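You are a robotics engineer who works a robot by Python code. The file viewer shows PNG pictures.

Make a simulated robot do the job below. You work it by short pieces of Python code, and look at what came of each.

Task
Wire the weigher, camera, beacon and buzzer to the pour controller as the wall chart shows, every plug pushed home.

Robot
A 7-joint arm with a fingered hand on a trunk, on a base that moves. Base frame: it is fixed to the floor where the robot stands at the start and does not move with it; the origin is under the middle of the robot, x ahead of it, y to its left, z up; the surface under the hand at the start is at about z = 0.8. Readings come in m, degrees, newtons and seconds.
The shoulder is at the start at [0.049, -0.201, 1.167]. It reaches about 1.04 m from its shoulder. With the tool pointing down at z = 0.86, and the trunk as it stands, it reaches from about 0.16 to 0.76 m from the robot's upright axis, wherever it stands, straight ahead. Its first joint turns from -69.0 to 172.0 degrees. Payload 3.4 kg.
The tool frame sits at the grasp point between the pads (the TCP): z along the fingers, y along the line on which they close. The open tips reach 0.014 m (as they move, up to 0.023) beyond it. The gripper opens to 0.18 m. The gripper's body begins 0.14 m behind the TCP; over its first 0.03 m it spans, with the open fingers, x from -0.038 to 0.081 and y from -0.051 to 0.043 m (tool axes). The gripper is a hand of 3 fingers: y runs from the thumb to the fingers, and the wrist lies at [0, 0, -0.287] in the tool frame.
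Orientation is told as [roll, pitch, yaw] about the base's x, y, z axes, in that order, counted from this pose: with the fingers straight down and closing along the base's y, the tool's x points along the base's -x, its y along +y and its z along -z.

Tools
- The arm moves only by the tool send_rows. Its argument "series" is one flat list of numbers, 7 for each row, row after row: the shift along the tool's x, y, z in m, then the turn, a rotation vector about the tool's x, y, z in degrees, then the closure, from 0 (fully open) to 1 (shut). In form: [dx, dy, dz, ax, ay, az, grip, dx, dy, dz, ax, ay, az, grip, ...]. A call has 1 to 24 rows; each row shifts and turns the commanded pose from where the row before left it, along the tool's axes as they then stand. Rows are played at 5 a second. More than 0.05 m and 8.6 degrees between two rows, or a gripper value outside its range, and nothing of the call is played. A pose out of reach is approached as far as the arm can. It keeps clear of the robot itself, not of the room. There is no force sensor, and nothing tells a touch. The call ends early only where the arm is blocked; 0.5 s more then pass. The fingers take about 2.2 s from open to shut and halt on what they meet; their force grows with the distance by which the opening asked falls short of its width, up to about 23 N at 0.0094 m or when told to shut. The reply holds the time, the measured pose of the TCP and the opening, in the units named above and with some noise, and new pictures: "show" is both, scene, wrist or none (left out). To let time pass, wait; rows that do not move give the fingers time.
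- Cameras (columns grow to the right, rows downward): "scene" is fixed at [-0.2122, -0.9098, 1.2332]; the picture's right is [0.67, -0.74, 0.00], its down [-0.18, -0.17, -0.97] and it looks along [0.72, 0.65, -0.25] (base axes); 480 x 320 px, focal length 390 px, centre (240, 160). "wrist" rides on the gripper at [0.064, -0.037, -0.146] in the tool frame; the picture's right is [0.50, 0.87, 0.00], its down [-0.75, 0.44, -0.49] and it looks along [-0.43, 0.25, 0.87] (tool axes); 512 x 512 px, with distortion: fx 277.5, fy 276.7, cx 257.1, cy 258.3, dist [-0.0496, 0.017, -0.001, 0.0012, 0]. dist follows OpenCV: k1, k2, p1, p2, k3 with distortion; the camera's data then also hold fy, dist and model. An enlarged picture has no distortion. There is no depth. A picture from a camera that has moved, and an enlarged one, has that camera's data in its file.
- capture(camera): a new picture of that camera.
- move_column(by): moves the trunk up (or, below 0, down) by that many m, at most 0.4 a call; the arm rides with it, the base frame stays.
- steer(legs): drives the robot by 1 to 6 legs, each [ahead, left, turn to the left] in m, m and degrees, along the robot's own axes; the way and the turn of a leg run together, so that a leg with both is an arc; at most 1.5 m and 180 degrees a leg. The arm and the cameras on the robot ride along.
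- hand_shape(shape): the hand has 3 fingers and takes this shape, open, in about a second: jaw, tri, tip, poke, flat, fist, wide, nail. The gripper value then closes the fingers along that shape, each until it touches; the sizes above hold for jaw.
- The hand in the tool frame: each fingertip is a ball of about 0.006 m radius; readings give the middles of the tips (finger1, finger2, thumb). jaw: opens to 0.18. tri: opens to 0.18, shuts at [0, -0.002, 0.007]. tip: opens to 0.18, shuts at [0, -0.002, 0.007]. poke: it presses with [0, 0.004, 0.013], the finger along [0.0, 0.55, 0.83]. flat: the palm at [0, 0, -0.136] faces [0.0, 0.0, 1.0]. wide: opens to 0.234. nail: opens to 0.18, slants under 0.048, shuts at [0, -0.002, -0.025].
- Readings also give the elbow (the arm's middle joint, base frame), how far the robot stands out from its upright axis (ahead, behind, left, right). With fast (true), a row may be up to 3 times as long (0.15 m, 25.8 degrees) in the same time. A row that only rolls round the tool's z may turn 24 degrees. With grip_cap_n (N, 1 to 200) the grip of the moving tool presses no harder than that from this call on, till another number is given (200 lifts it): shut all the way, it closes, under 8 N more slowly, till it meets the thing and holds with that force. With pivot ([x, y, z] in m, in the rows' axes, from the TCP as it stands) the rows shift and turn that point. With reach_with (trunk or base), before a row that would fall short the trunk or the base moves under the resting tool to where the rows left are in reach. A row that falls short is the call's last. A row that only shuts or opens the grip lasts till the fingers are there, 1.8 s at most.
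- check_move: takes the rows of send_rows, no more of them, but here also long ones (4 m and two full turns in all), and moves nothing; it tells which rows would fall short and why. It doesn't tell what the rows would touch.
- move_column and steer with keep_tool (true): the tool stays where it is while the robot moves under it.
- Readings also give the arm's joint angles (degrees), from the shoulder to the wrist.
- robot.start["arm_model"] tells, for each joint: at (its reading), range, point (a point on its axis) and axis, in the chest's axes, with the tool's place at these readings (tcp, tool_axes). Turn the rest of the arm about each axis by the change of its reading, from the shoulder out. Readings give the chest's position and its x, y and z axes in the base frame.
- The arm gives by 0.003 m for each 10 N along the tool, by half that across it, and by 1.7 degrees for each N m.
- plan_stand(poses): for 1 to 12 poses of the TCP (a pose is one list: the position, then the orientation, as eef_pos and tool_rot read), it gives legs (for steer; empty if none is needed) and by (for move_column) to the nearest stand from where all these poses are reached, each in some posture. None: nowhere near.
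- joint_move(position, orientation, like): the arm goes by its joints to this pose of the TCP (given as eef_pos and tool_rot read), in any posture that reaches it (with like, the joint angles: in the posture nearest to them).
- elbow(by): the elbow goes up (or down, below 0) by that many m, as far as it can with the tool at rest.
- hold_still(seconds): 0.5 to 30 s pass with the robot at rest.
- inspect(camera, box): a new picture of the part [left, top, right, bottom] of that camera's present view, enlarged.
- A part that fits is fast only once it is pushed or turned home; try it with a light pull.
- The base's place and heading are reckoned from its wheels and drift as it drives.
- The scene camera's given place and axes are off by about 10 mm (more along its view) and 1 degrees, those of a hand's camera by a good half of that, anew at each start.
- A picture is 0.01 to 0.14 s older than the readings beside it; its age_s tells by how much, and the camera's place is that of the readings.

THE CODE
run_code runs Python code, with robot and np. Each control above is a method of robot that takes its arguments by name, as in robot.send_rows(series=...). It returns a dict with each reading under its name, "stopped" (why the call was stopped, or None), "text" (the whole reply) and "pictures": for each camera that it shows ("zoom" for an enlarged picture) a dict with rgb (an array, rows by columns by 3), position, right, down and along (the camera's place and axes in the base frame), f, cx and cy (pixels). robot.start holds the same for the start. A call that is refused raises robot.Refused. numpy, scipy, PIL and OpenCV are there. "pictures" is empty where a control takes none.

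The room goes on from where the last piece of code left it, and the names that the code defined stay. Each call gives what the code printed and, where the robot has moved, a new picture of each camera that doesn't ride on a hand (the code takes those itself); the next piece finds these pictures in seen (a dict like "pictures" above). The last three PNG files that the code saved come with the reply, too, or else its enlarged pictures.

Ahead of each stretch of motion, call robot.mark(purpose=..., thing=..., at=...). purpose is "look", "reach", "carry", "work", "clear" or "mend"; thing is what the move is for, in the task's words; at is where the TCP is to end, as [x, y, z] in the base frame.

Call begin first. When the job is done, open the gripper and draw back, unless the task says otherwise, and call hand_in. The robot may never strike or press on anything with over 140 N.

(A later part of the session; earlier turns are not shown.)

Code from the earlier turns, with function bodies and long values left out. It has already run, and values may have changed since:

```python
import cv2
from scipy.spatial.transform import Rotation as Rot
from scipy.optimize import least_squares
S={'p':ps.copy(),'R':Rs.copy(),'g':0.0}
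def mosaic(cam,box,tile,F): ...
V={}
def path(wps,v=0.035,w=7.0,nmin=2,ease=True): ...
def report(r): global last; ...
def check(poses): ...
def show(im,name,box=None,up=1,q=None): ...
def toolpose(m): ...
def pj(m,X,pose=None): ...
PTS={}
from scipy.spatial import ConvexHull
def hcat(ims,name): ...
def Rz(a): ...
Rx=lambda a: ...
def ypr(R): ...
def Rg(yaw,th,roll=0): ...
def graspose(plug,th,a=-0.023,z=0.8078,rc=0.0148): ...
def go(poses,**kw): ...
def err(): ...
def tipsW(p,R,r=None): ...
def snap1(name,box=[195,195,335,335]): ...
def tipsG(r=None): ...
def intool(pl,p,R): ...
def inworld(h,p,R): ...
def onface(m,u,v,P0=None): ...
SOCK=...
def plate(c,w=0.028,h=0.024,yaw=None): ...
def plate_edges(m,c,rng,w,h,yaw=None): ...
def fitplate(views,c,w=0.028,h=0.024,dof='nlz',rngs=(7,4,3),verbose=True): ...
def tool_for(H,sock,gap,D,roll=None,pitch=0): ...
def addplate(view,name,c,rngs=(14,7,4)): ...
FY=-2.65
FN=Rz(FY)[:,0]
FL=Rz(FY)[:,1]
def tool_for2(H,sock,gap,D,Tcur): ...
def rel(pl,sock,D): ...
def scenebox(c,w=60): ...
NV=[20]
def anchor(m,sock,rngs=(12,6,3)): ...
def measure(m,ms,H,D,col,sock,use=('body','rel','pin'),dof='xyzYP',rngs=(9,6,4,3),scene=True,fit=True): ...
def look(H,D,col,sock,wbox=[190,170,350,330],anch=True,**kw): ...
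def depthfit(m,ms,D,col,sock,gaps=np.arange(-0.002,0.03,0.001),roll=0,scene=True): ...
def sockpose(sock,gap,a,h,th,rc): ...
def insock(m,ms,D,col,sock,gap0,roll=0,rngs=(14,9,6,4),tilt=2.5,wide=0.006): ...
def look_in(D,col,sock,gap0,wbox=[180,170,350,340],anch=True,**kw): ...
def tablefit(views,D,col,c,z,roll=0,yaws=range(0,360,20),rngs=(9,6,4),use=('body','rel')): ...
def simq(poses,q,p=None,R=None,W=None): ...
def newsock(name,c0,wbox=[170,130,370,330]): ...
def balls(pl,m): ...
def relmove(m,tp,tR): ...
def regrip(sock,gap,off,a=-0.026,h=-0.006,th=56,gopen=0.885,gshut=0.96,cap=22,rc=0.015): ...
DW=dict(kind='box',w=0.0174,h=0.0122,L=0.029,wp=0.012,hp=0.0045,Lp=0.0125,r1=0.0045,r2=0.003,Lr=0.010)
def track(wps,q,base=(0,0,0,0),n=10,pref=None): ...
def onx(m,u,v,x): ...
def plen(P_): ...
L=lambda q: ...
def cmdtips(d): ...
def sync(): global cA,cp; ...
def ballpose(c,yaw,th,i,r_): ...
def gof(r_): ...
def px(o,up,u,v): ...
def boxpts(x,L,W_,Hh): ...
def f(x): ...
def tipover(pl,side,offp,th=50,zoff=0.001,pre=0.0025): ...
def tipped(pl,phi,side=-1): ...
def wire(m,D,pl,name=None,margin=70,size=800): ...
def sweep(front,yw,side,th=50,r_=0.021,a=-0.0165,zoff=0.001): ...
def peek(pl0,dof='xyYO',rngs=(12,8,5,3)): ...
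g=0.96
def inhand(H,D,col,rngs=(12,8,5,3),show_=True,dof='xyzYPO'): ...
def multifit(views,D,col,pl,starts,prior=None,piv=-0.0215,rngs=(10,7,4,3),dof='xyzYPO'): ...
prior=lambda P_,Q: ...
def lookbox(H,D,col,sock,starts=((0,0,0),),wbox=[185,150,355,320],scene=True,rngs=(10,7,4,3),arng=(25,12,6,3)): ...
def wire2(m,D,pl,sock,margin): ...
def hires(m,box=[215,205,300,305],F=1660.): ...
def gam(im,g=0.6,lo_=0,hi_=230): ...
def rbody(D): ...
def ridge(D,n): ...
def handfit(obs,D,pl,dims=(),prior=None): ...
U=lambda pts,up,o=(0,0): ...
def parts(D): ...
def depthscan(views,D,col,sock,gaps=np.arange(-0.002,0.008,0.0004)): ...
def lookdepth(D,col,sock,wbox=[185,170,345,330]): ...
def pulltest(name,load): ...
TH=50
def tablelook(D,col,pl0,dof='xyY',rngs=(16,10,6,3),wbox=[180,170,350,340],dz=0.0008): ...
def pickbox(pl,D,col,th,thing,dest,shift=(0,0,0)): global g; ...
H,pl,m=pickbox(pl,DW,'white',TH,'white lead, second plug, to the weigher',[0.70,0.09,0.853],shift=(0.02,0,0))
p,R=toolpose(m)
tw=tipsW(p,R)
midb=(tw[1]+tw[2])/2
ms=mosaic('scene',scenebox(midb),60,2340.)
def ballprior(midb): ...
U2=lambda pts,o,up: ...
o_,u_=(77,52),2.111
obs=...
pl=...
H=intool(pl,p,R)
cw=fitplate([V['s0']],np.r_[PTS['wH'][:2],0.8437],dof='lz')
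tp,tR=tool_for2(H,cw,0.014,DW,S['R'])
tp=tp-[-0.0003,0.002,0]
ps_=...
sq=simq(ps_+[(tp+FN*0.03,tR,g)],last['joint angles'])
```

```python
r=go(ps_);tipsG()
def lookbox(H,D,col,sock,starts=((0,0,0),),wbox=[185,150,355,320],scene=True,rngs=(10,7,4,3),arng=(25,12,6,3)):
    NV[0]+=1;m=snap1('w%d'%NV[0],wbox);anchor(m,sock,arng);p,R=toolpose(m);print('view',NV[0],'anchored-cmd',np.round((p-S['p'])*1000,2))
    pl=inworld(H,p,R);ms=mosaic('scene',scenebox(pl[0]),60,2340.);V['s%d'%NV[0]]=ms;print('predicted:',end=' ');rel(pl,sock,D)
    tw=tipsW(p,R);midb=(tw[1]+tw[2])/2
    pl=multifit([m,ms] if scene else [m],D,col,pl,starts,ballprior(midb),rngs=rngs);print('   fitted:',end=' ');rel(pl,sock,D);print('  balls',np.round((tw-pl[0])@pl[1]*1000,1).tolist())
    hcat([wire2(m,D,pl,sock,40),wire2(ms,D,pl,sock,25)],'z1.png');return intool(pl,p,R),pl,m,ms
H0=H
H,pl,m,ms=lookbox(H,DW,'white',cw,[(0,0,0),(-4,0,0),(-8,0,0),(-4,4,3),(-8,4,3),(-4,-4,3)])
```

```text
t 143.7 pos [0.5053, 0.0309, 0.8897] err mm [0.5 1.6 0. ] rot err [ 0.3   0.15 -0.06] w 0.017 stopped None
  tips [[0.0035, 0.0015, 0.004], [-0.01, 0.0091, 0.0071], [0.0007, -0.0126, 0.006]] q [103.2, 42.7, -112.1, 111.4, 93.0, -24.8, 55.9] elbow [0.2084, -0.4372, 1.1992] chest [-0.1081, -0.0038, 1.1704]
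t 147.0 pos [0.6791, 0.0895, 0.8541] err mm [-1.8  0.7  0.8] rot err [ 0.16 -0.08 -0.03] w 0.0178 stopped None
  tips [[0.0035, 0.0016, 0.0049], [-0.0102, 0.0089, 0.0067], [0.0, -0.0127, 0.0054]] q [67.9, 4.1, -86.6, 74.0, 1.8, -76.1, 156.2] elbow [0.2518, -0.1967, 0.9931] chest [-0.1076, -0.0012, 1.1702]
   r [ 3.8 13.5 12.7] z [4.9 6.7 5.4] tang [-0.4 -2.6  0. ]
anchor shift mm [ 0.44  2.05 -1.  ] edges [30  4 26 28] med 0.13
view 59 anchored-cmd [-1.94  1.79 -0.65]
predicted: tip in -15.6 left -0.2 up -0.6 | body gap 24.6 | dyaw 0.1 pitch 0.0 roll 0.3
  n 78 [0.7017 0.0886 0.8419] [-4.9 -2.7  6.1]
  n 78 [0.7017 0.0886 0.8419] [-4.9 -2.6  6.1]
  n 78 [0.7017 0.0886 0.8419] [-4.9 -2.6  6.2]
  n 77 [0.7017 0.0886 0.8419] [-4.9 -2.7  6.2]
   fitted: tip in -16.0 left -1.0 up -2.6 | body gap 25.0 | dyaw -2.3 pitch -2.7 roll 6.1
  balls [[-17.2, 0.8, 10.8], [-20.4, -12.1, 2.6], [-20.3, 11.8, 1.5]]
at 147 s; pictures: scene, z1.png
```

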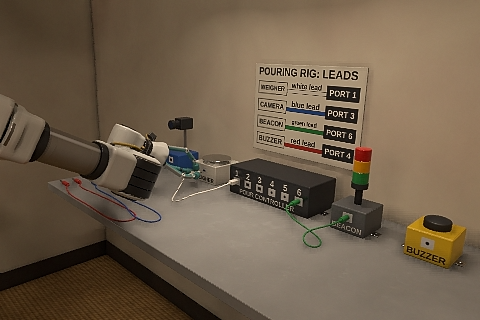

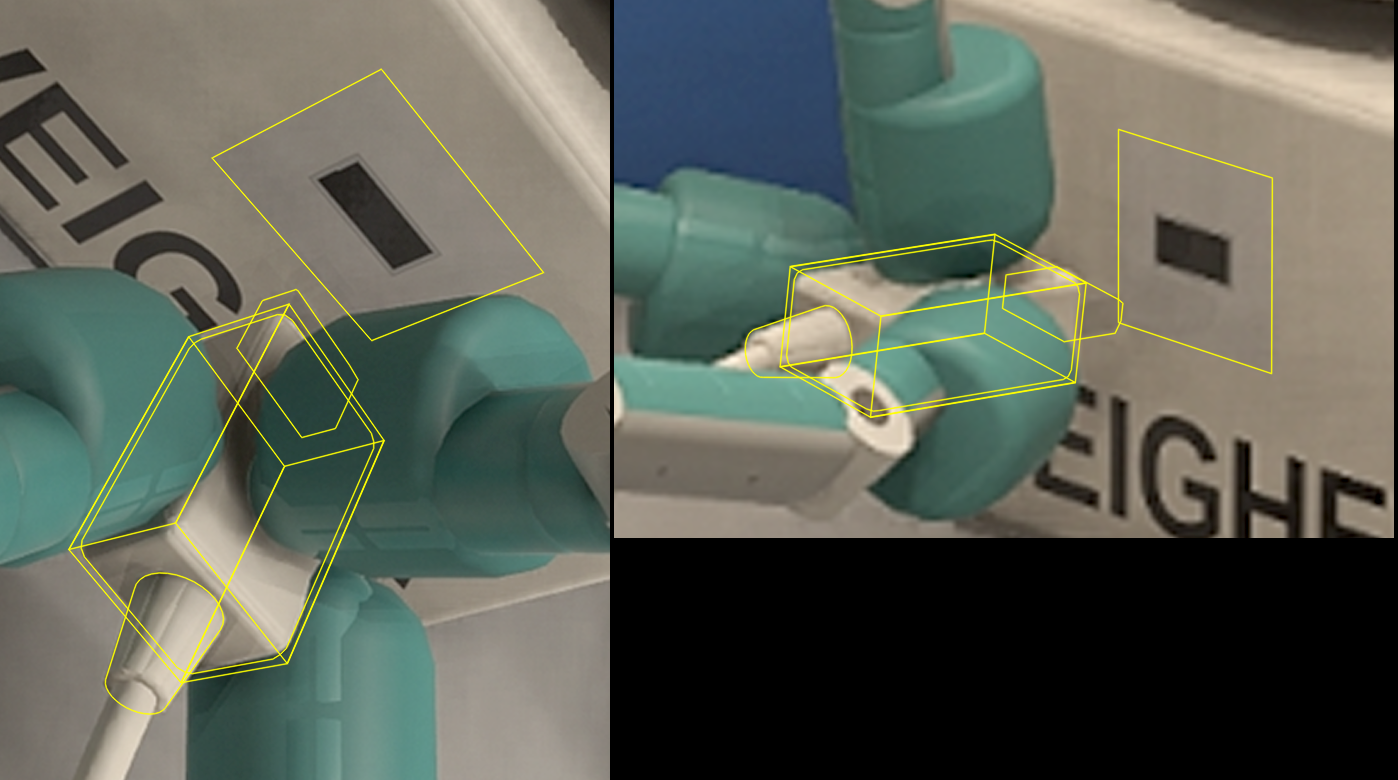

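```python
mz=hires(m,[215,195,300,305])
show(gam(mz['rgb'].astype(float),0.7),'z1.png',up=2)
c=pj(ms,pl[0]).astype(int);so=(c[0]-90,c[1]-50);print(so);show(gam(ms['rgb'].astype(float),0.9,40,240),'z2.png',[c[0]-90,c[1]-50,c[0]+70,c[1]+50],up=7)
```

```text
(np.int64(94), np.int64(78))
at 147 s; pictures: z1.png, z2.png
```

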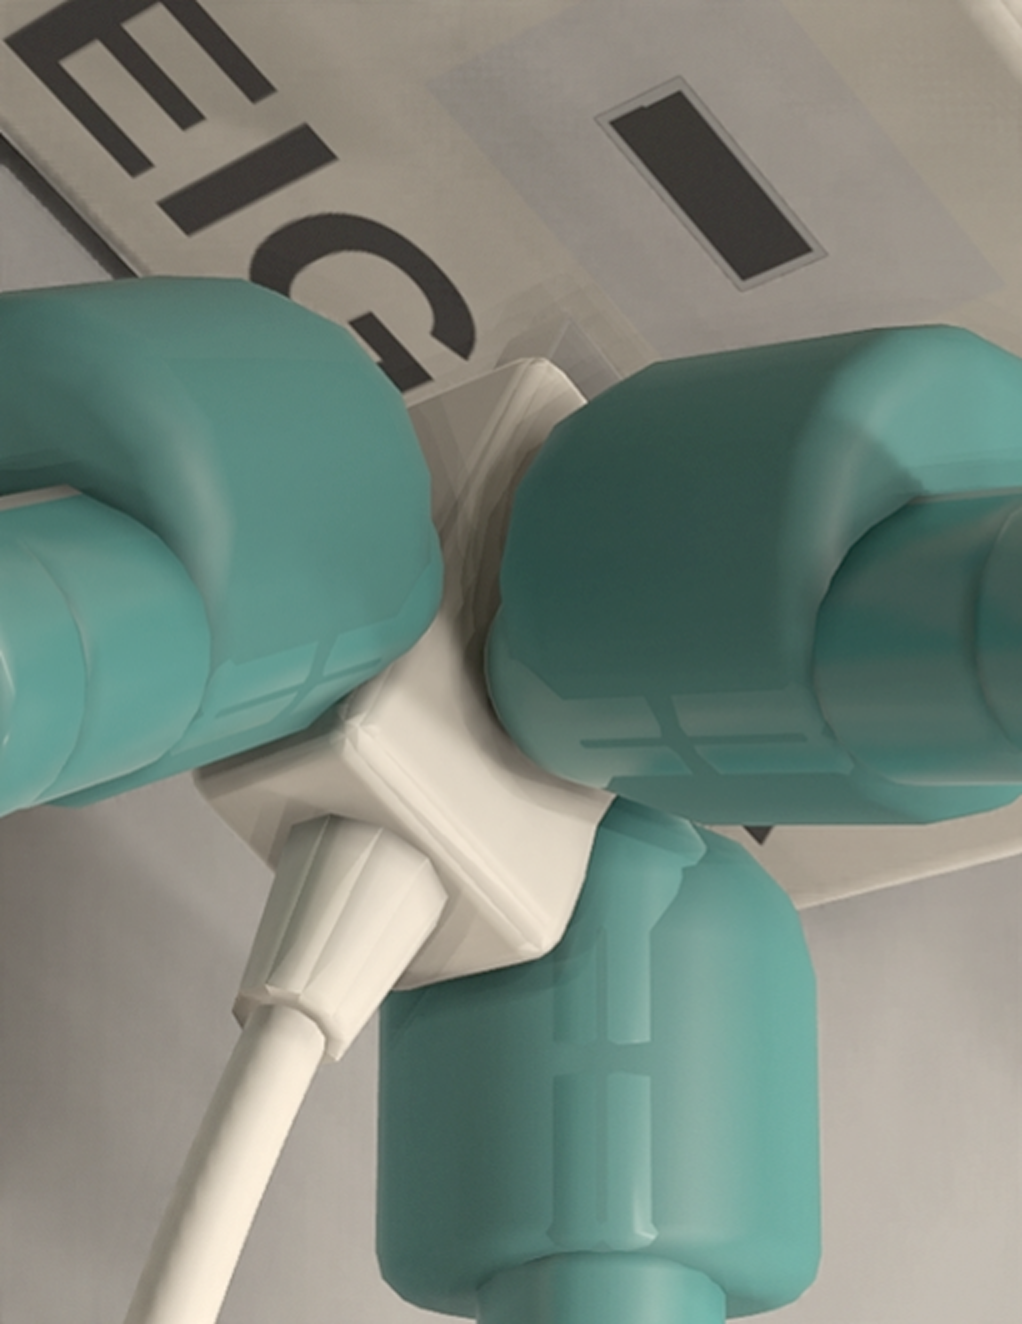

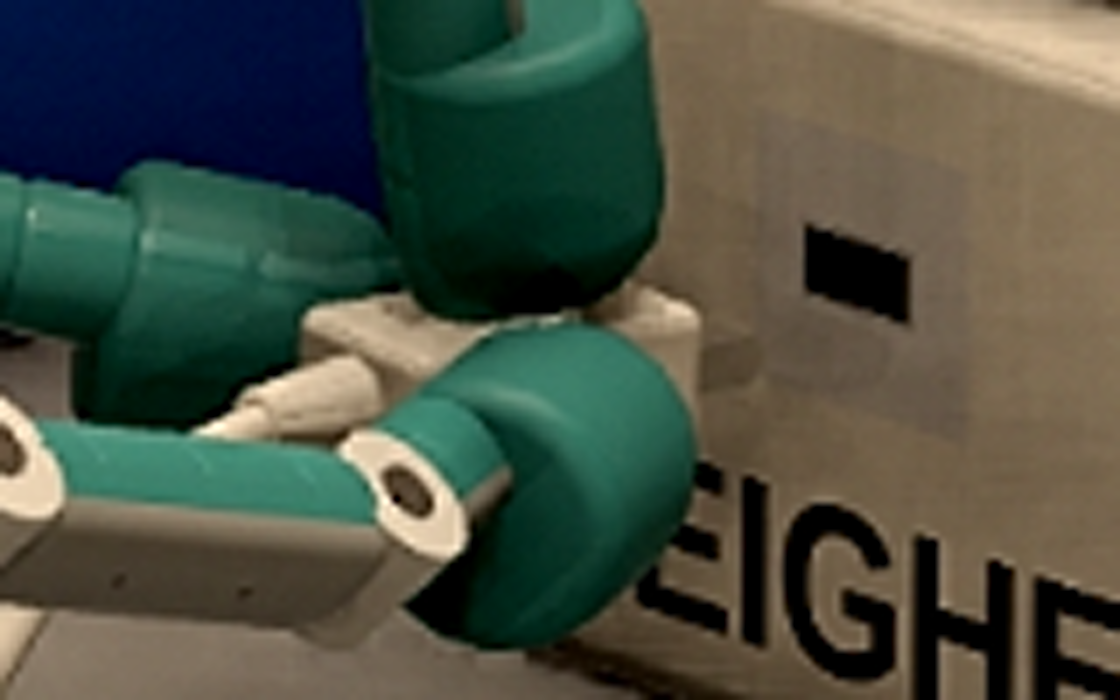

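```python
obs=[(mz,'body',U([(410,403),(460,385),(515,362),(585,402),(615,795),(535,958),(470,973),(400,990),(205,797),(240,835),(272,870)],2),1.0),
(mz,'reartop',U([(362,752),(440,845),(525,942)],2),2.),(mz,'lefttop',U([(520,385),(460,520),(362,715)],2),3.),(mz,'pin',U([(570,322),(620,378),(530,348)],2),2),
(ms,'body',U([(325,304),(370,295),(405,290),(640,283),(675,298),(701,330),(698,380),(301,335),(301,355)],7,so),0.5),(ms,'reartop',U([(330,330),(400,370)],7,so),1.0),(ms,'pin',U([(735,332),(760,350),(745,383),(715,388)],7,so),1.0)]
_,pl2=handfit(obs,DW,pl);rel(pl2,cw,DW)
hole=np.array([onplane_ for onplane_ in [onface(mz,*q,P0=cw) for q in U([(608,122),(683,90),(812,251),(742,281)],2)]]);print(np.round((hole-cw)@Rz(FY)*1000,2))
hcat([wire2(mz,DW,pl2,cw,40),wire2(ms,DW,pl2,cw,25)],'z1.png')
```

```text
res [0.1, -0.1, 1.1, -0.9, -1.9, 0.2, -0.1, 0.8, -0.6, -1.2, -1.7, -1.5, -1.5, -0.8, -1.9, 0.4, 1.9, -1.1, -0.7, -3.6, 0.1, 0.4, 0.2, 1.3, 1.6, 0.2, 0.2, 0.0, -0.3, -1.0, -1.8, -0.7, -0.5, -0.5, -0.5]
sd mm [0.1  0.1  0.18] deg(roll,pitch,yaw) [0.9 0.4 0.3] {}
tip in -15.7 left -1.4 up -2.4 | body gap 24.7 | dyaw -3.2 pitch -1.8 roll 3.4
[[ 0.    6.53 -3.03]
 [-0.    6.28  2.77]
 [-0.   -6.75  2.53]
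 [-0.   -6.77 -3.06]]
at 147 s; pictures: z1.png
```

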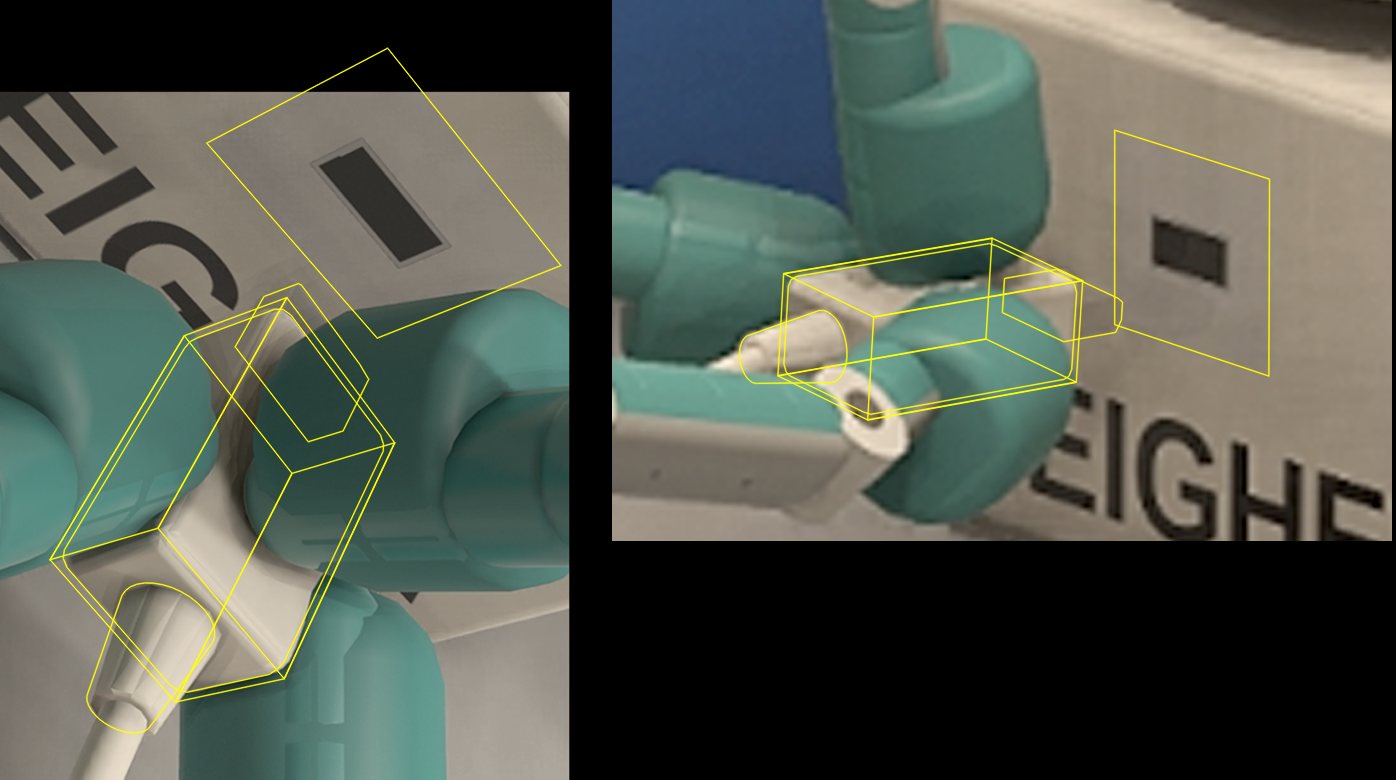

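```python
import inspect as _i
plm=[pl2[0].copy(),pl2[1]@Rx(0.6)]
H=intool(plm,*toolpose(m));tp,tR=relmove(m,*tool_for2(H,cw,0.002,DW,toolpose(m)[1]))
print(tp-S['p'],np.degrees(Rot.from_matrix(tR@S['R'].T).magnitude()))
poses=path([(tp,tR,g)],v=0.005,w=2);print(check(poses));
try: simq(poses,last['joint angles'])
except Exception as e: print(e)
robot.mark(purpose='work',thing='white plug into the weigher socket',at=tp.tolist())
r=go(poses)
H,pl,m,ms=lookbox(H,DW,'white',cw,rngs=(6,4,3),arng=(12,6,3))
```

```text
[ 0.0134 -0.0003  0.0014] 5.449893556252626
every row is in reach
t 148.4 pos [0.6934, 0.0884, 0.8545] err mm [-0.9 -0.1 -0.1] rot err [0.06 0.34 0.29] w 0.0178 stopped None
  tips [[0.0035, 0.0016, 0.0049], [-0.0102, 0.0089, 0.0067], [0.0, -0.0127, 0.0054]] q [68.9, 4.1, -88.4, 71.6, 1.2, -72.9, 152.7] elbow [0.2559, -0.1967, 0.9982] chest [-0.1075, -0.0013, 1.1701]
anchor shift mm [-0.18  1.7  -0.79] edges [16  0 12 23] med 0.27
view 60 anchored-cmd [-1.62  2.38 -1.13]
predicted: tip in -1.8 left 0.6 up -0.6 | body gap 10.8 | dyaw 0.1 pitch -0.2 roll -0.2
  n 74 [0.716  0.0896 0.8437] [-1.2 -0.6 -1.2]
   fitted: tip in -1.7 left 1.2 up -0.5 | body gap 10.7 | dyaw 1.4 pitch -0.6 roll -1.2
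  balls [[-17.4, 0.3, 10.8], [-20.8, -12.2, 2.0], [-20.5, 11.8, 2.1]]
at 148 s; pictures: scene, z1.png
```

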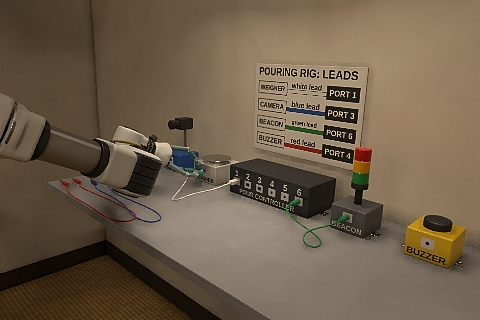

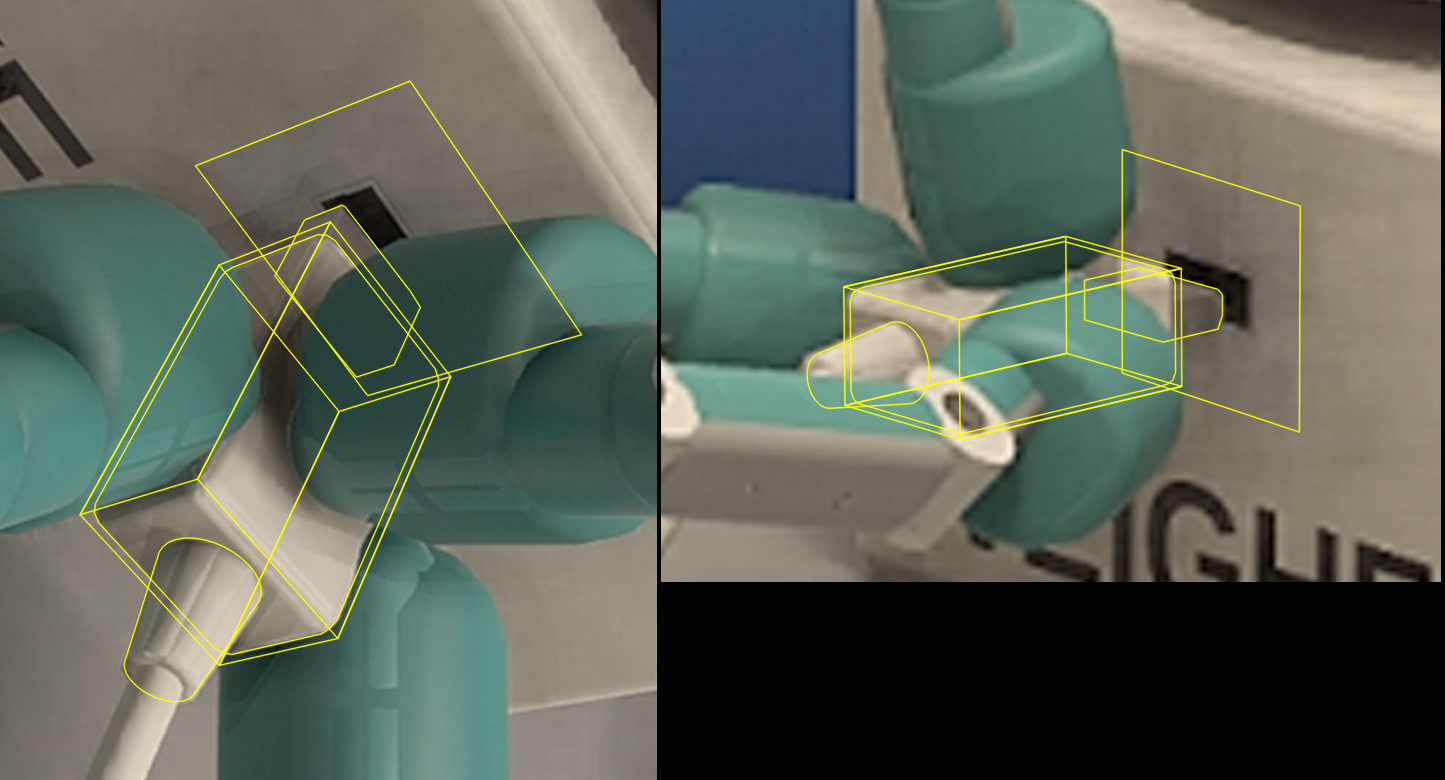

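```python
def crop(v,c,half,up,g_=0.7,lo_=0,hi_=230,polys=()):
    u=pj(v,np.array([c]))[0];x0,y0=int(u[0]-half),int(u[1]-half)
    im=np.pad(v['rgb'],((500,500),(500,500),(0,0)))[y0+500:y0+500+2*half,x0+500:x0+500+2*half].astype(float)
    im=cv2.resize(gam(im,g_,lo_,hi_),None,fx=up,fy=up,interpolation=cv2.INTER_CUBIC)
    for P_,col in polys:
        q=(pj(v,np.array(P_))-[x0,y0]+0.5)*up-0.5;cv2.polylines(im,[np.round(q*16).astype(np.int32)],True,col,1,cv2.LINE_AA,4)
    return im,(x0,y0)
def tipq(pl,D): return np.array([[D['Lp'],a*D['wp']/2,b*D['hp']/2] for a,b in((1,1),(-1,1),(-1,-1),(1,-1))])@pl[1].T+pl[0]
def rootq(pl,D): return np.array([[0,a*D['wp']/2,b*D['hp']/2] for a,b in((1,1),(-1,1),(-1,-1),(1,-1))])@pl[1].T+pl[0]
z=hires(m,[225,175,305,255])
hole=plate(cw+FL*-0.0002+[0,0,-0.0002],0.0131,0.0057)
a,_=crop(z,cw-FN*0.005,110,3,0.8,20,190);b,_=crop(z,cw-FN*0.005,110,3,0.8,20,190,[(hole,(255,0,0)),(tipq(pl,DW),(255,255,0)),(rootq(pl,DW),(0,255,255))])
c,_=crop(ms,cw-FN*0.005,40,8,0.8,20,220);d,_=crop(ms,cw-FN*0.005,40,8,0.8,20,220,[(hole,(255,0,0)),(tipq(pl,DW),(255,255,0)),(rootq(pl,DW),(0,255,255))])
hcat([a,b],'z1.png');hcat([c,d],'z2.png')
```

```text
at 148 s; pictures: z1.png, z2.png
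```

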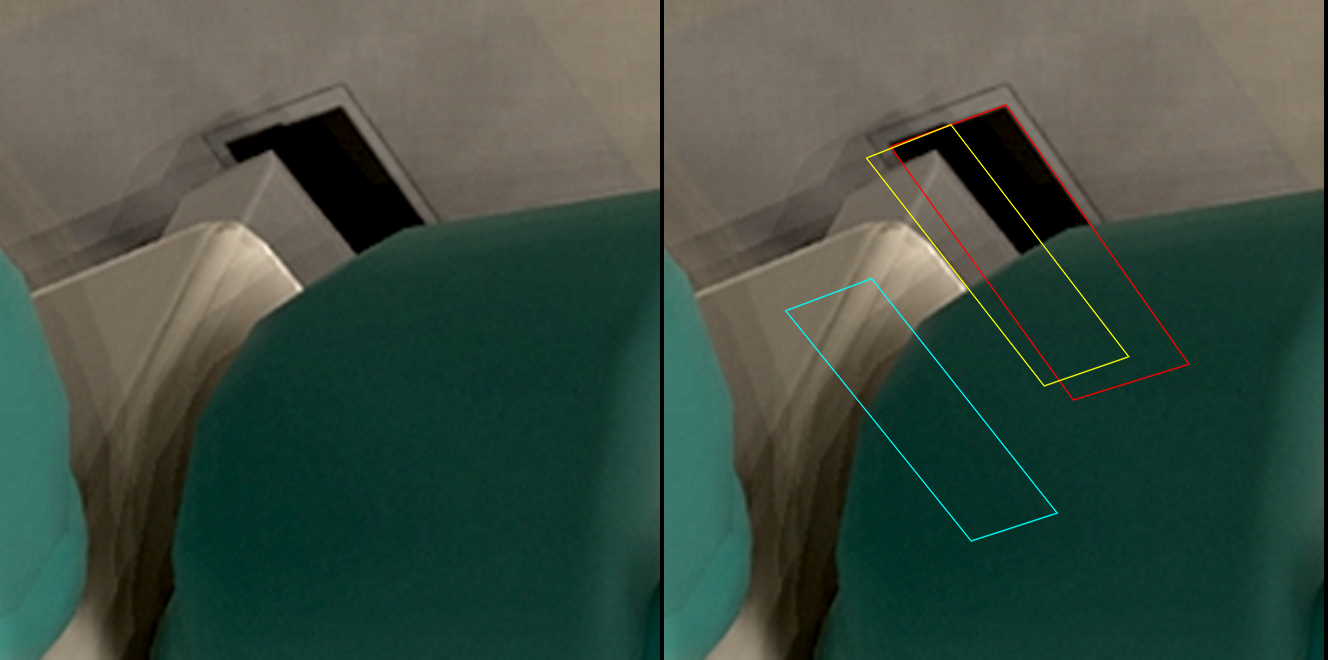

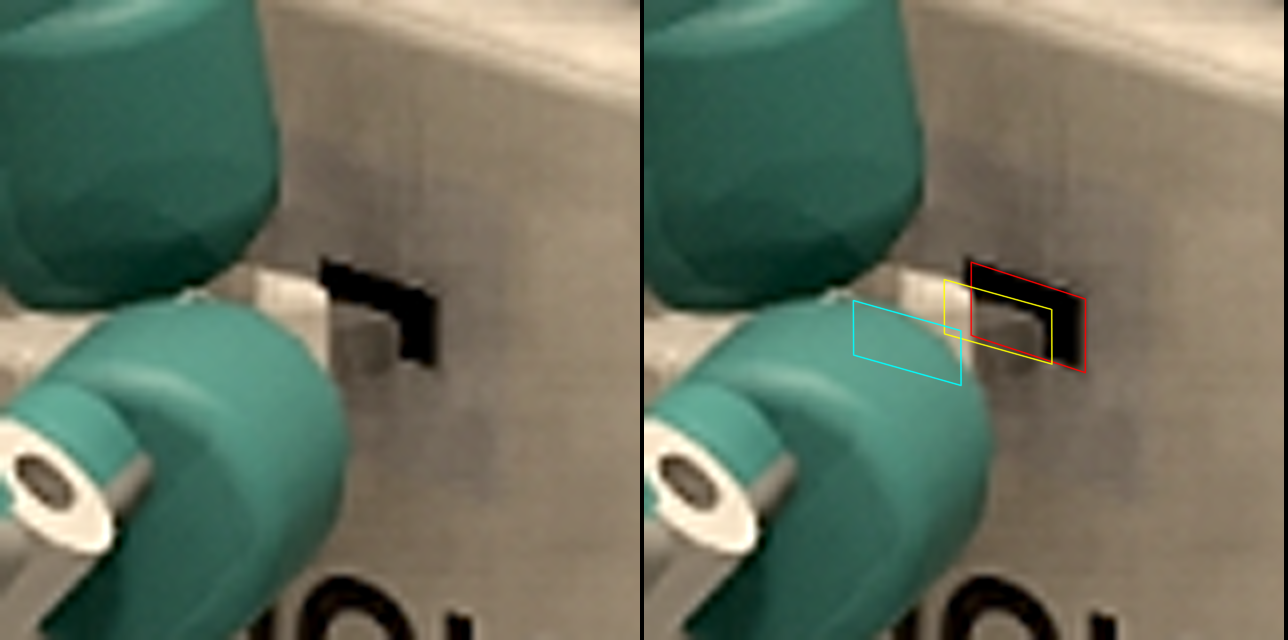

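```python
_,oa=crop(z,cw-FN*0.005,110,3);_,oc=crop(ms,cw-FN*0.005,40,8)
wa=U([(272,149)],3,oa)[0];sa=U([(400,319)],8,oc)[0]
# hole corners seen
wh=U([(342,104)],3,oa)[0];sh=U([(437,299)],8,oc)[0]
dw=wh-pj(z,hole[:1])[0];ds=sh-pj(ms,hole[1:2])[0];print(dw,ds)
for wp in(0.0114,0.012):
    def ff(x):
        c=cw+FN*x[0]+FL*x[1]+[0,0,x[2]]
        return np.r_[(pj(z,np.array([c+FL*wp/2+[0,0,0.0021]]))[0]+dw-wa)/1.5,(pj(ms,np.array([c-FL*wp/2+[0,0,0.0021]]))[0]+ds-sa)/0.6]
    s=least_squares(ff,np.zeros(3),x_scale=0.001);print(wp,np.round(s.x*1000,2),np.round(s.fun,1),np.round(np.sqrt(np.diag(np.linalg.inv(s.jac.T@s.jac)))*1000,2))
```

```text
[ 0.1379 -0.1172] [-0.5028  0.0549]
0.0114 [-2.22  1.   -1.49] [ 0.6 -0.3 -0.8  1.2] [0.31 0.19 0.26]
0.012 [-2.53  0.86 -1.26] [ 0.5 -0.2 -0.7  1. ] [0.31 0.19 0.26]
at 148 s; pictures: none, as the robot has not moved
```

```python
p0=S['p']-FL*0.0011+[0,0,0.001]
robot.mark(purpose='work',thing='white plug into the weigher socket',at=(p0+FN*0.017).tolist())
r=go([(p0+FN*d,S['R'],g) for d in(0.0005,0.0012,0.0024,0.004,0.0055,0.0065)],grip_cap_n=22);tipsG()
H,pl,m,ms=lookbox(H,DW,'white',cw,rngs=(6,4,3),arng=(12,6,3))
z=hires(m,[225,175,305,255])
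b,_=crop(z,cw-FN*0.005,110,3,0.8,20,190,[(hole,(255,0,0))]);d,_=crop(ms,cw-FN*0.005,40,8,0.8,20,220,[(hole,(255,0,0))]);hcat([b,d],'z2.png')
```

```text
t 150.2 pos [0.6979, 0.0887, 0.856] err mm [-2.8  1.6  0.4] rot err [0.01 0.29 0.31] w 0.0185 stopped None
  tips [[0.0014, 0.0023, 0.0045], [-0.0102, 0.0089, 0.0067], [0.0002, -0.0122, 0.0048]] q [69.1, 3.8, -88.2, 70.4, 1.3, -72.0, 152.4] elbow [0.2547, -0.1951, 0.9999] chest [-0.1085, -0.0029, 1.1699]
   r [ 2.7 13.5 12.2] z [4.5 6.7 4.8] tang [ 1.3 -2.6  0.2]
anchor shift mm [ 0.08 -0.35  0.22] edges [16  0  1  8] med 0.36
view 61 anchored-cmd [-3.93  1.47 -0.77]
predicted: tip in 2.5 left -0.8 up 0.9 | body gap 6.5 | dyaw 1.5 pitch -0.6 roll -1.3
  n 70 [0.7184 0.0875 0.8451] [-1.5 -1.9  1.1]
   fitted: tip in 0.8 left -0.8 up 0.8 | body gap 8.2 | dyaw 1.2 pitch -1.9 roll 1.1
  balls [[-17.0, -1.0, 9.2], [-19.0, -12.3, 1.9], [-19.3, 11.3, 1.7]]
at 150 s; pictures: scene, z1.png, z2.png
```

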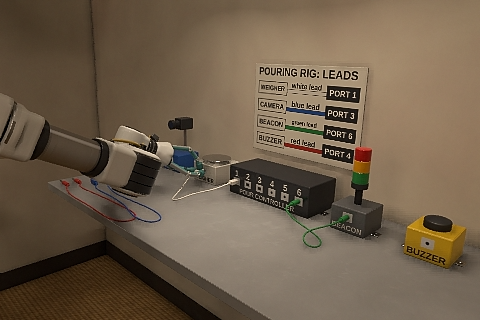

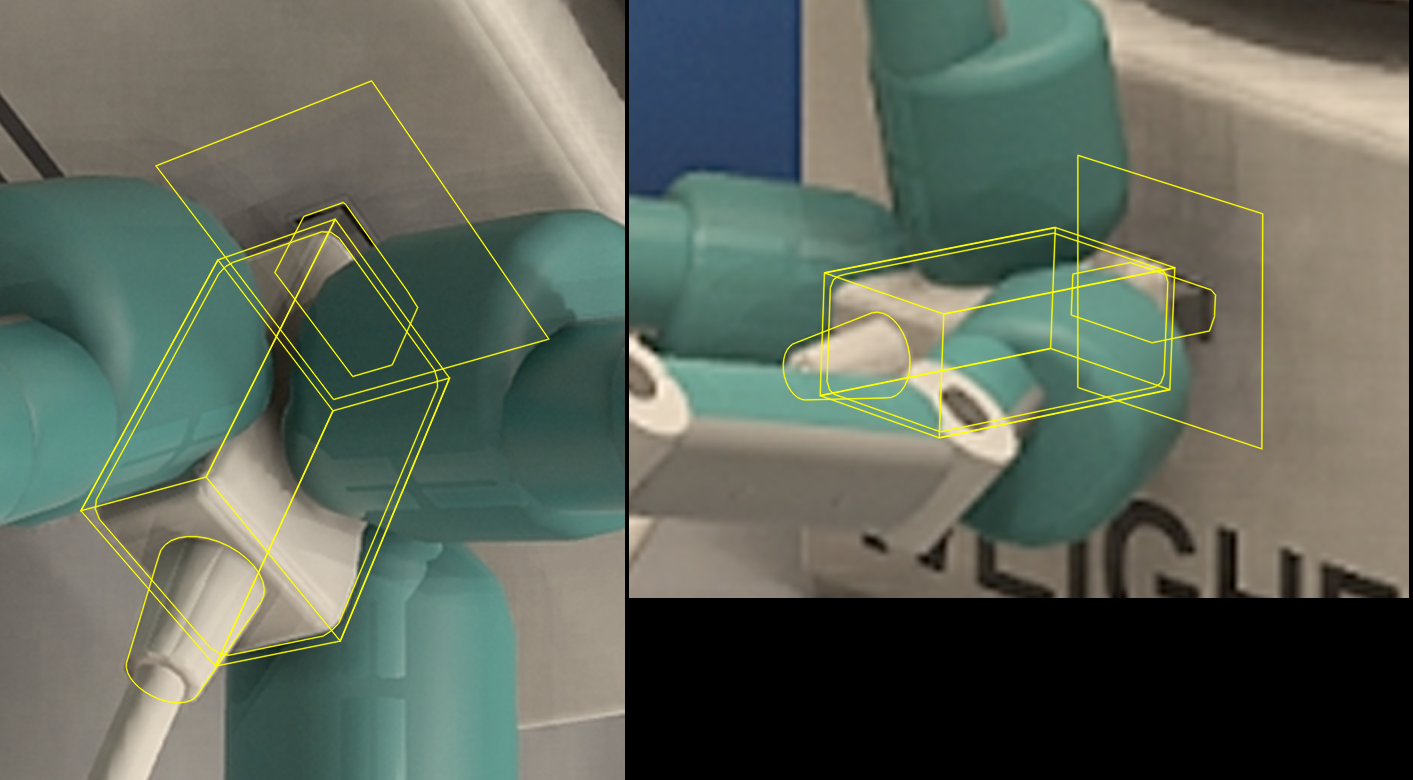

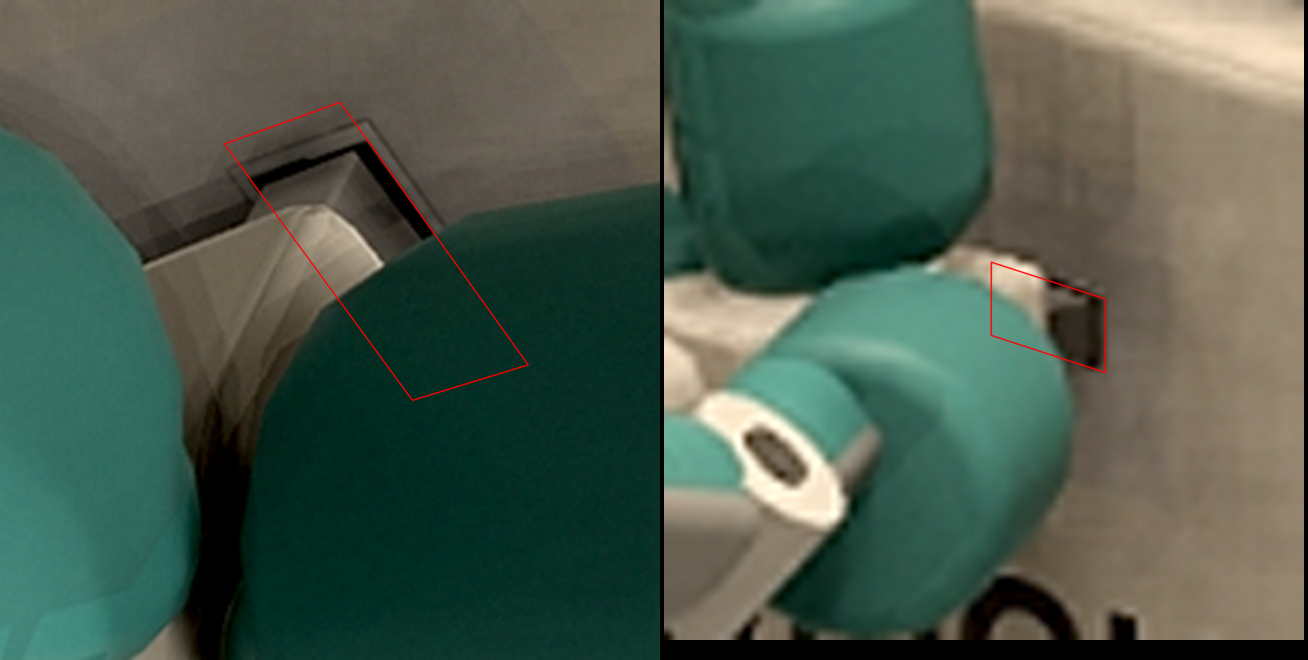

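```python
p0=S['p'].copy()
robot.mark(purpose='work',thing='white plug home in the weigher socket',at=(p0+FN*0.0107).tolist())
r=go([(p0+FN*d+[0,0,-0.0005*d/0.0107],S['R'],g) for d in(0.0015,0.0035,0.0055,0.0075,0.0092,0.0107,0.0107)],grip_cap_n=22);tipsG()
m,ms=lookdepth(DW,'white',cw)
```

```text
t 152.3 pos [0.7052, 0.0875, 0.8553] err mm [-6.2  0.9  0.2] rot err [0.06 0.34 0.29] w 0.0196 stopped None
  tips [[0.0014, 0.0023, 0.0045], [-0.0102, 0.0089, 0.0067], [-0.0002, -0.0124, 0.0038]] q [69.3, 2.9, -87.9, 68.0, 1.7, -70.6, 151.9] elbow [0.2556, -0.1837, 1.0002] chest [-0.1103, -0.0017, 1.1698]
   r [ 2.7 13.5 12.4] z [4.5 6.7 3.8] tang [ 1.3 -2.6 -0.2]
anchor shift mm [-0.09  0.25 -0.67] edges [7 0 0 8] med 0.36
view 62 anchored-cmd [-6.52  2.45 -0.25]
  best gap 1.8 [2.8, 2.8, 2.7, 2.8, 3.0, 3.4, 3.7, 3.8, 4.8, 5.6, 5.0, 3.5, 4.3, 5.2, 4.0, 3.8, 5.4, 7.2, 8.0, 8.8, 7.3, 5.6, 5.2, 4.5, 3.7, 3.5, 3.4, 3.4, 3.5, 3.6]
  best gap 0.0 [3.4, 3.4, 3.5, 3.6, 3.6, 3.6, 3.6, 3.8, 3.9, 3.9, 4.0, 4.0, 3.9, 3.7, 3.6, 3.4, 3.3, 3.1, 3.1, 3.0, 2.9, 2.9, 2.9, 2.9, 3.0, 3.0, 3.1, 3.0, 3.0, 2.9]
  balls (fwd,left,up) [[-15.1, -1.7, 10.7], [-17.1, -12.9, 3.4], [-18.8, 10.7, 3.7]]
at 152 s; pictures: scene, z1.png
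```

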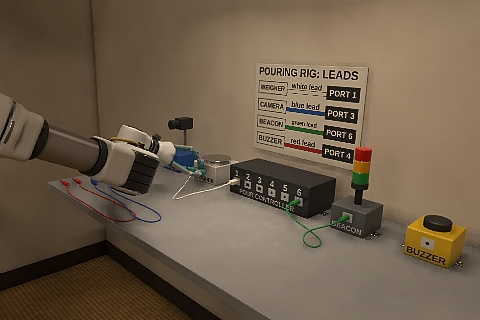

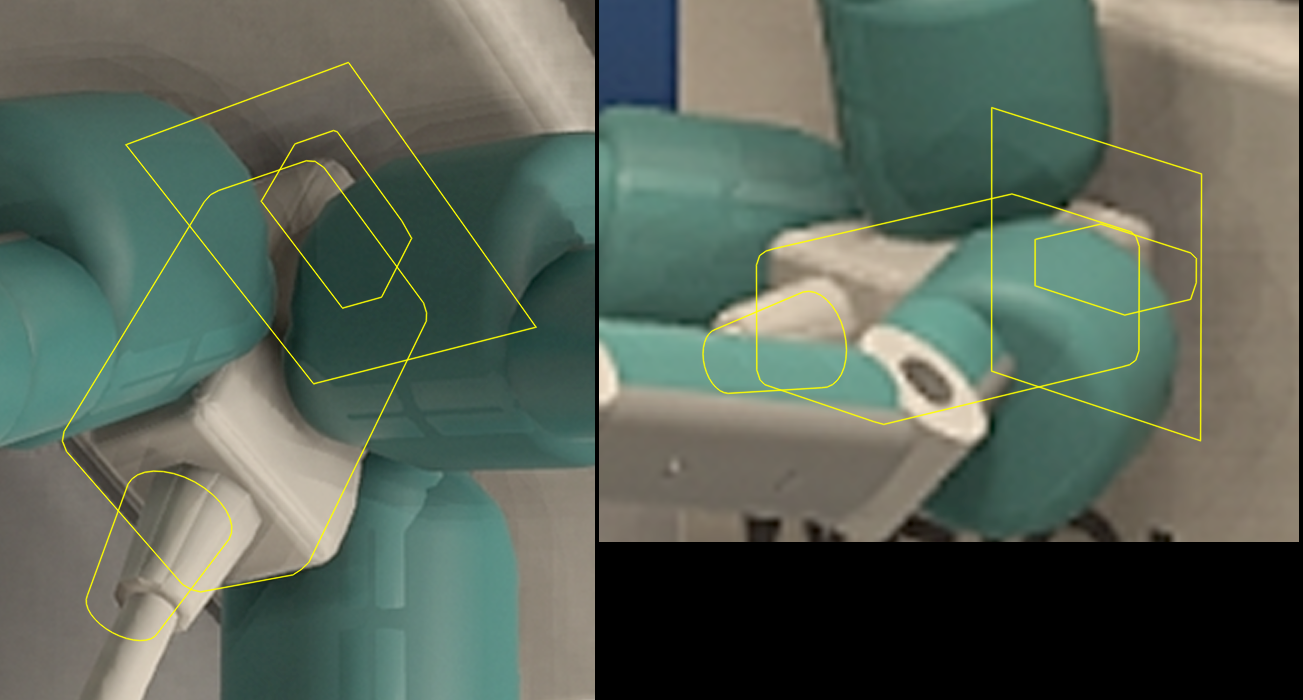

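```python
def bodyline(D,pl): 
    P_=parts(D)['body']@pl[1].T+pl[0];return P_
def hullpoly(v,P_):
    q=pj(v,P_);return P_[ConvexHull(q).vertices]
ims=[]
for k in('s60','s61','s62'):
    v=V[k];print({a:np.round(v[a],4) for a in('position','along')})
    im,o=crop(v,cw-FN*0.018,62,7,0.8,20,230,[(plate(cw),(255,0,0))]+([(hullpoly(v,bodyline(DW,(cw,Rz(FY)))),(255,255,0))] if k=='s62' else []));ims.append(im)
hcat(ims[:2],'z1.png');hcat([ims[2],crop(V['s62'],cw-FN*0.018,62,7,0.8,20,230)[0]],'z2.png')
z=hires(m,[215,185,300,270]);b,_=crop(z,cw,130,3,0.7,10,150,[(plate(cw),(255,0,0))]);hcat([b],'z3.png')
```

```text
{'position': array([-0.2122, -0.9098,  1.2332]), 'along': array([ 0.7181,  0.6502, -0.2482])}
{'position': array([-0.2122, -0.9098,  1.2332]), 'along': array([ 0.7181,  0.6502, -0.2482])}
{'position': array([-0.2122, -0.9098,  1.2332]), 'along': array([ 0.7181,  0.6502, -0.2482])}
at 152 s; pictures: z1.png, z2.png, z3.png
```

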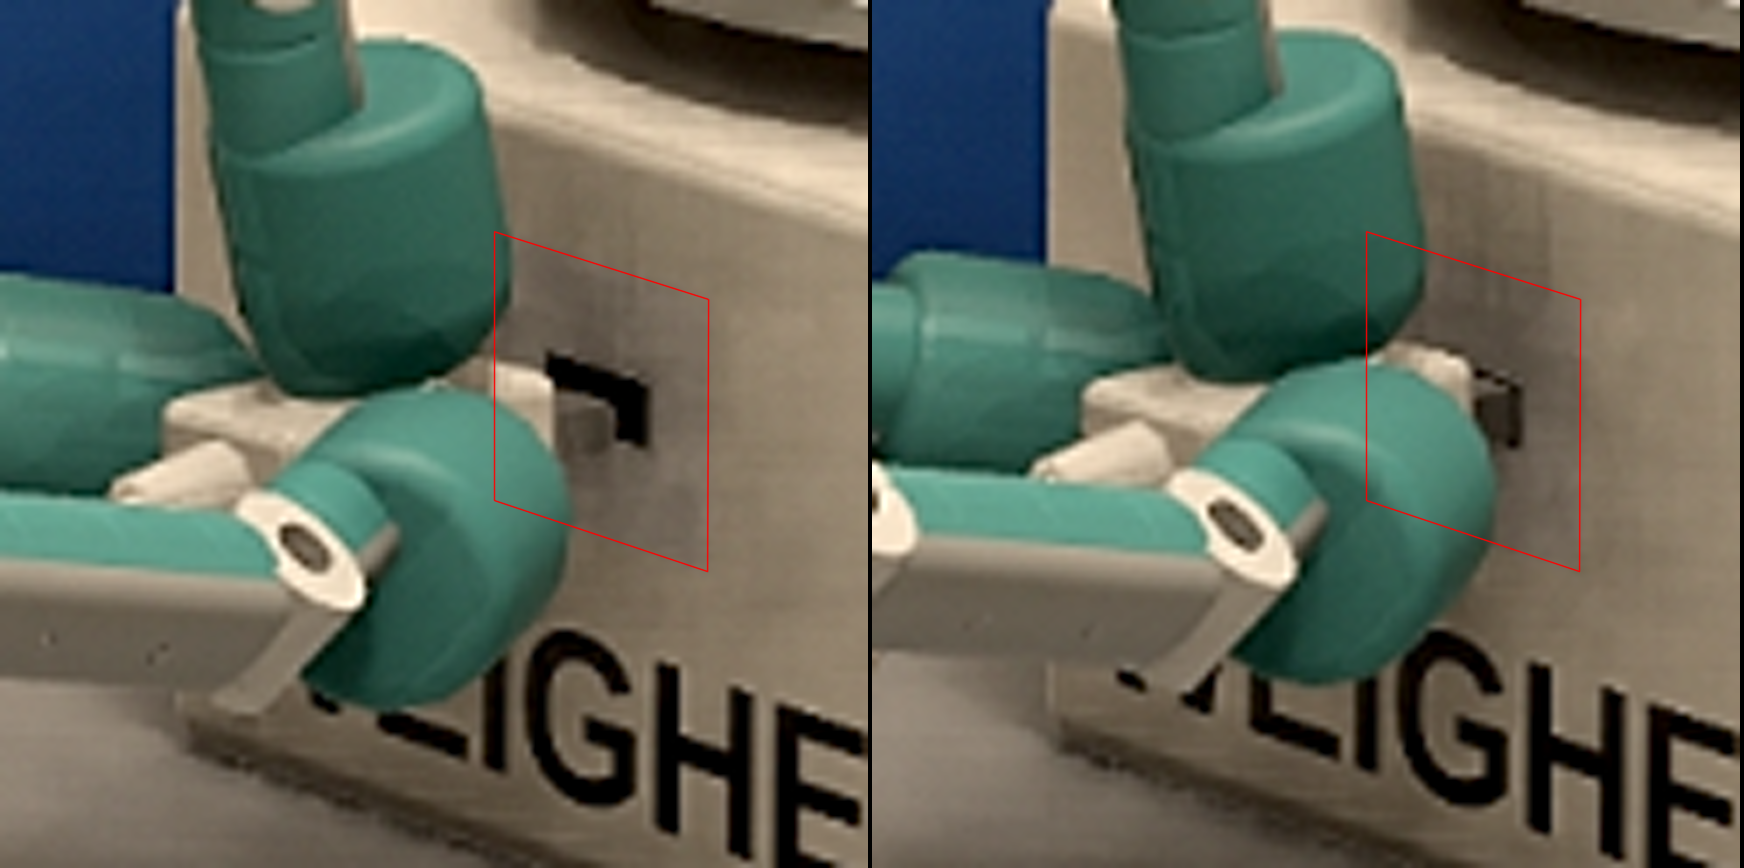

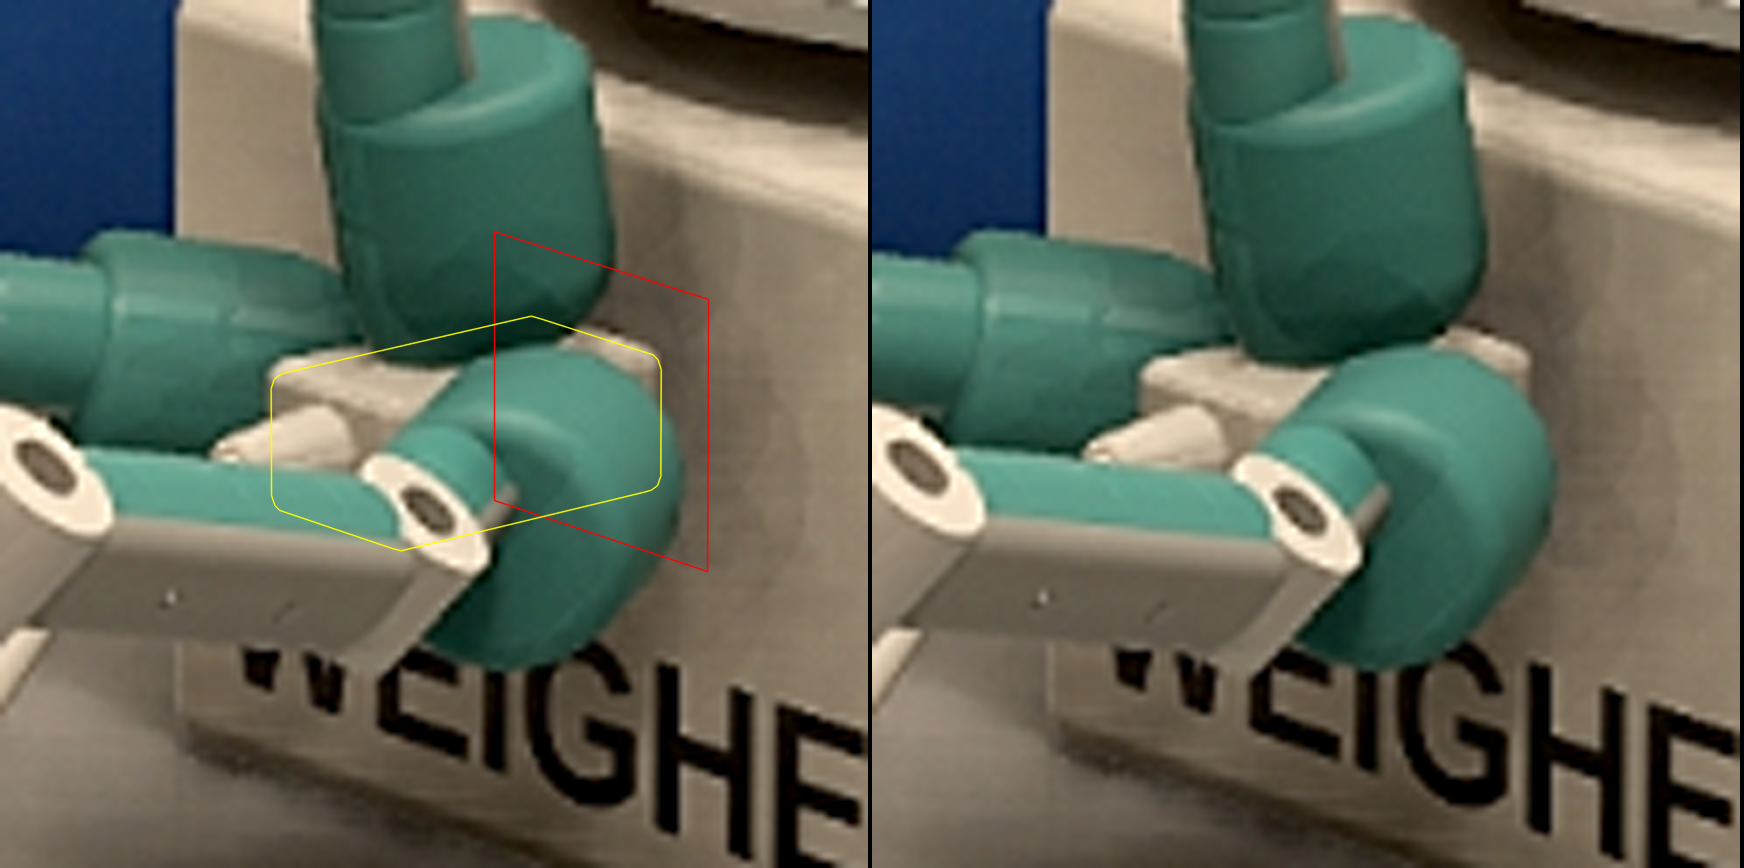

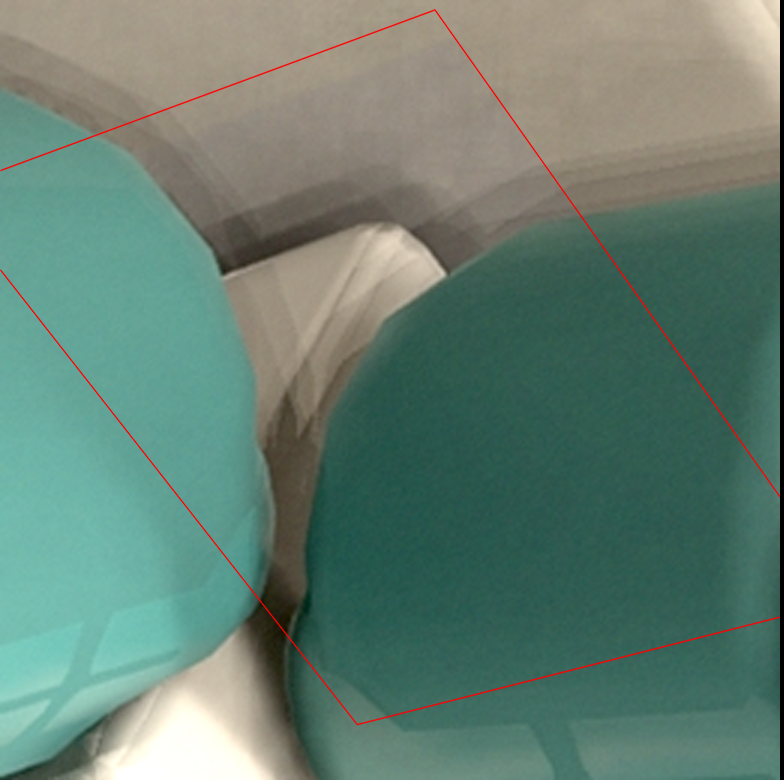

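```python
p0=S['p'].copy()
robot.mark(purpose='work',thing='white plug home in the weigher socket',at=(p0+FN*0.0017).tolist())
r=go([(p0+FN*d,S['R'],g) for d in(0.0009,0.0017)],grip_cap_n=22);tipsG()
v2=mosaic('scene',scenebox(cw-FN*0.01),60,2340.);V['s62b']=v2
hp=[(hullpoly(v2,bodyline(DW,(cw,Rz(FY)))),(255,255,0))]
hcat([crop(V['s62'],cw-FN*0.018,62,7,0.8,20,230,hp)[0],crop(v2,cw-FN*0.018,62,7,0.8,20,230,hp)[0]],'z1.png')
z2=hires(m,[215,185,300,270]);hcat([b,crop(z2,cw,130,3,0.7,10,150,[(plate(cw),(255,0,0))])[0]],'z2.png')
```

```text
t 153.3 pos [0.7056, 0.0877, 0.8552] err mm [-7.5  1.2  0.1] rot err [-0.1   0.33  0.03] w 0.0198 stopped None
  tips [[0.0021, 0.0018, 0.003], [-0.0112, 0.0086, 0.0054], [-0.0002, -0.0124, 0.0038]] q [69.4, 2.8, -87.9, 67.8, 1.8, -70.5, 151.8] elbow [0.255, -0.1886, 1.0026] chest [-0.1106, -0.0018, 1.1698]
   r [ 2.8 14.1 12.4] z [3.  5.4 3.8] tang [ 0.5 -1.8 -0.2]
at 153 s; pictures: scene, z1.png, z2.png
```

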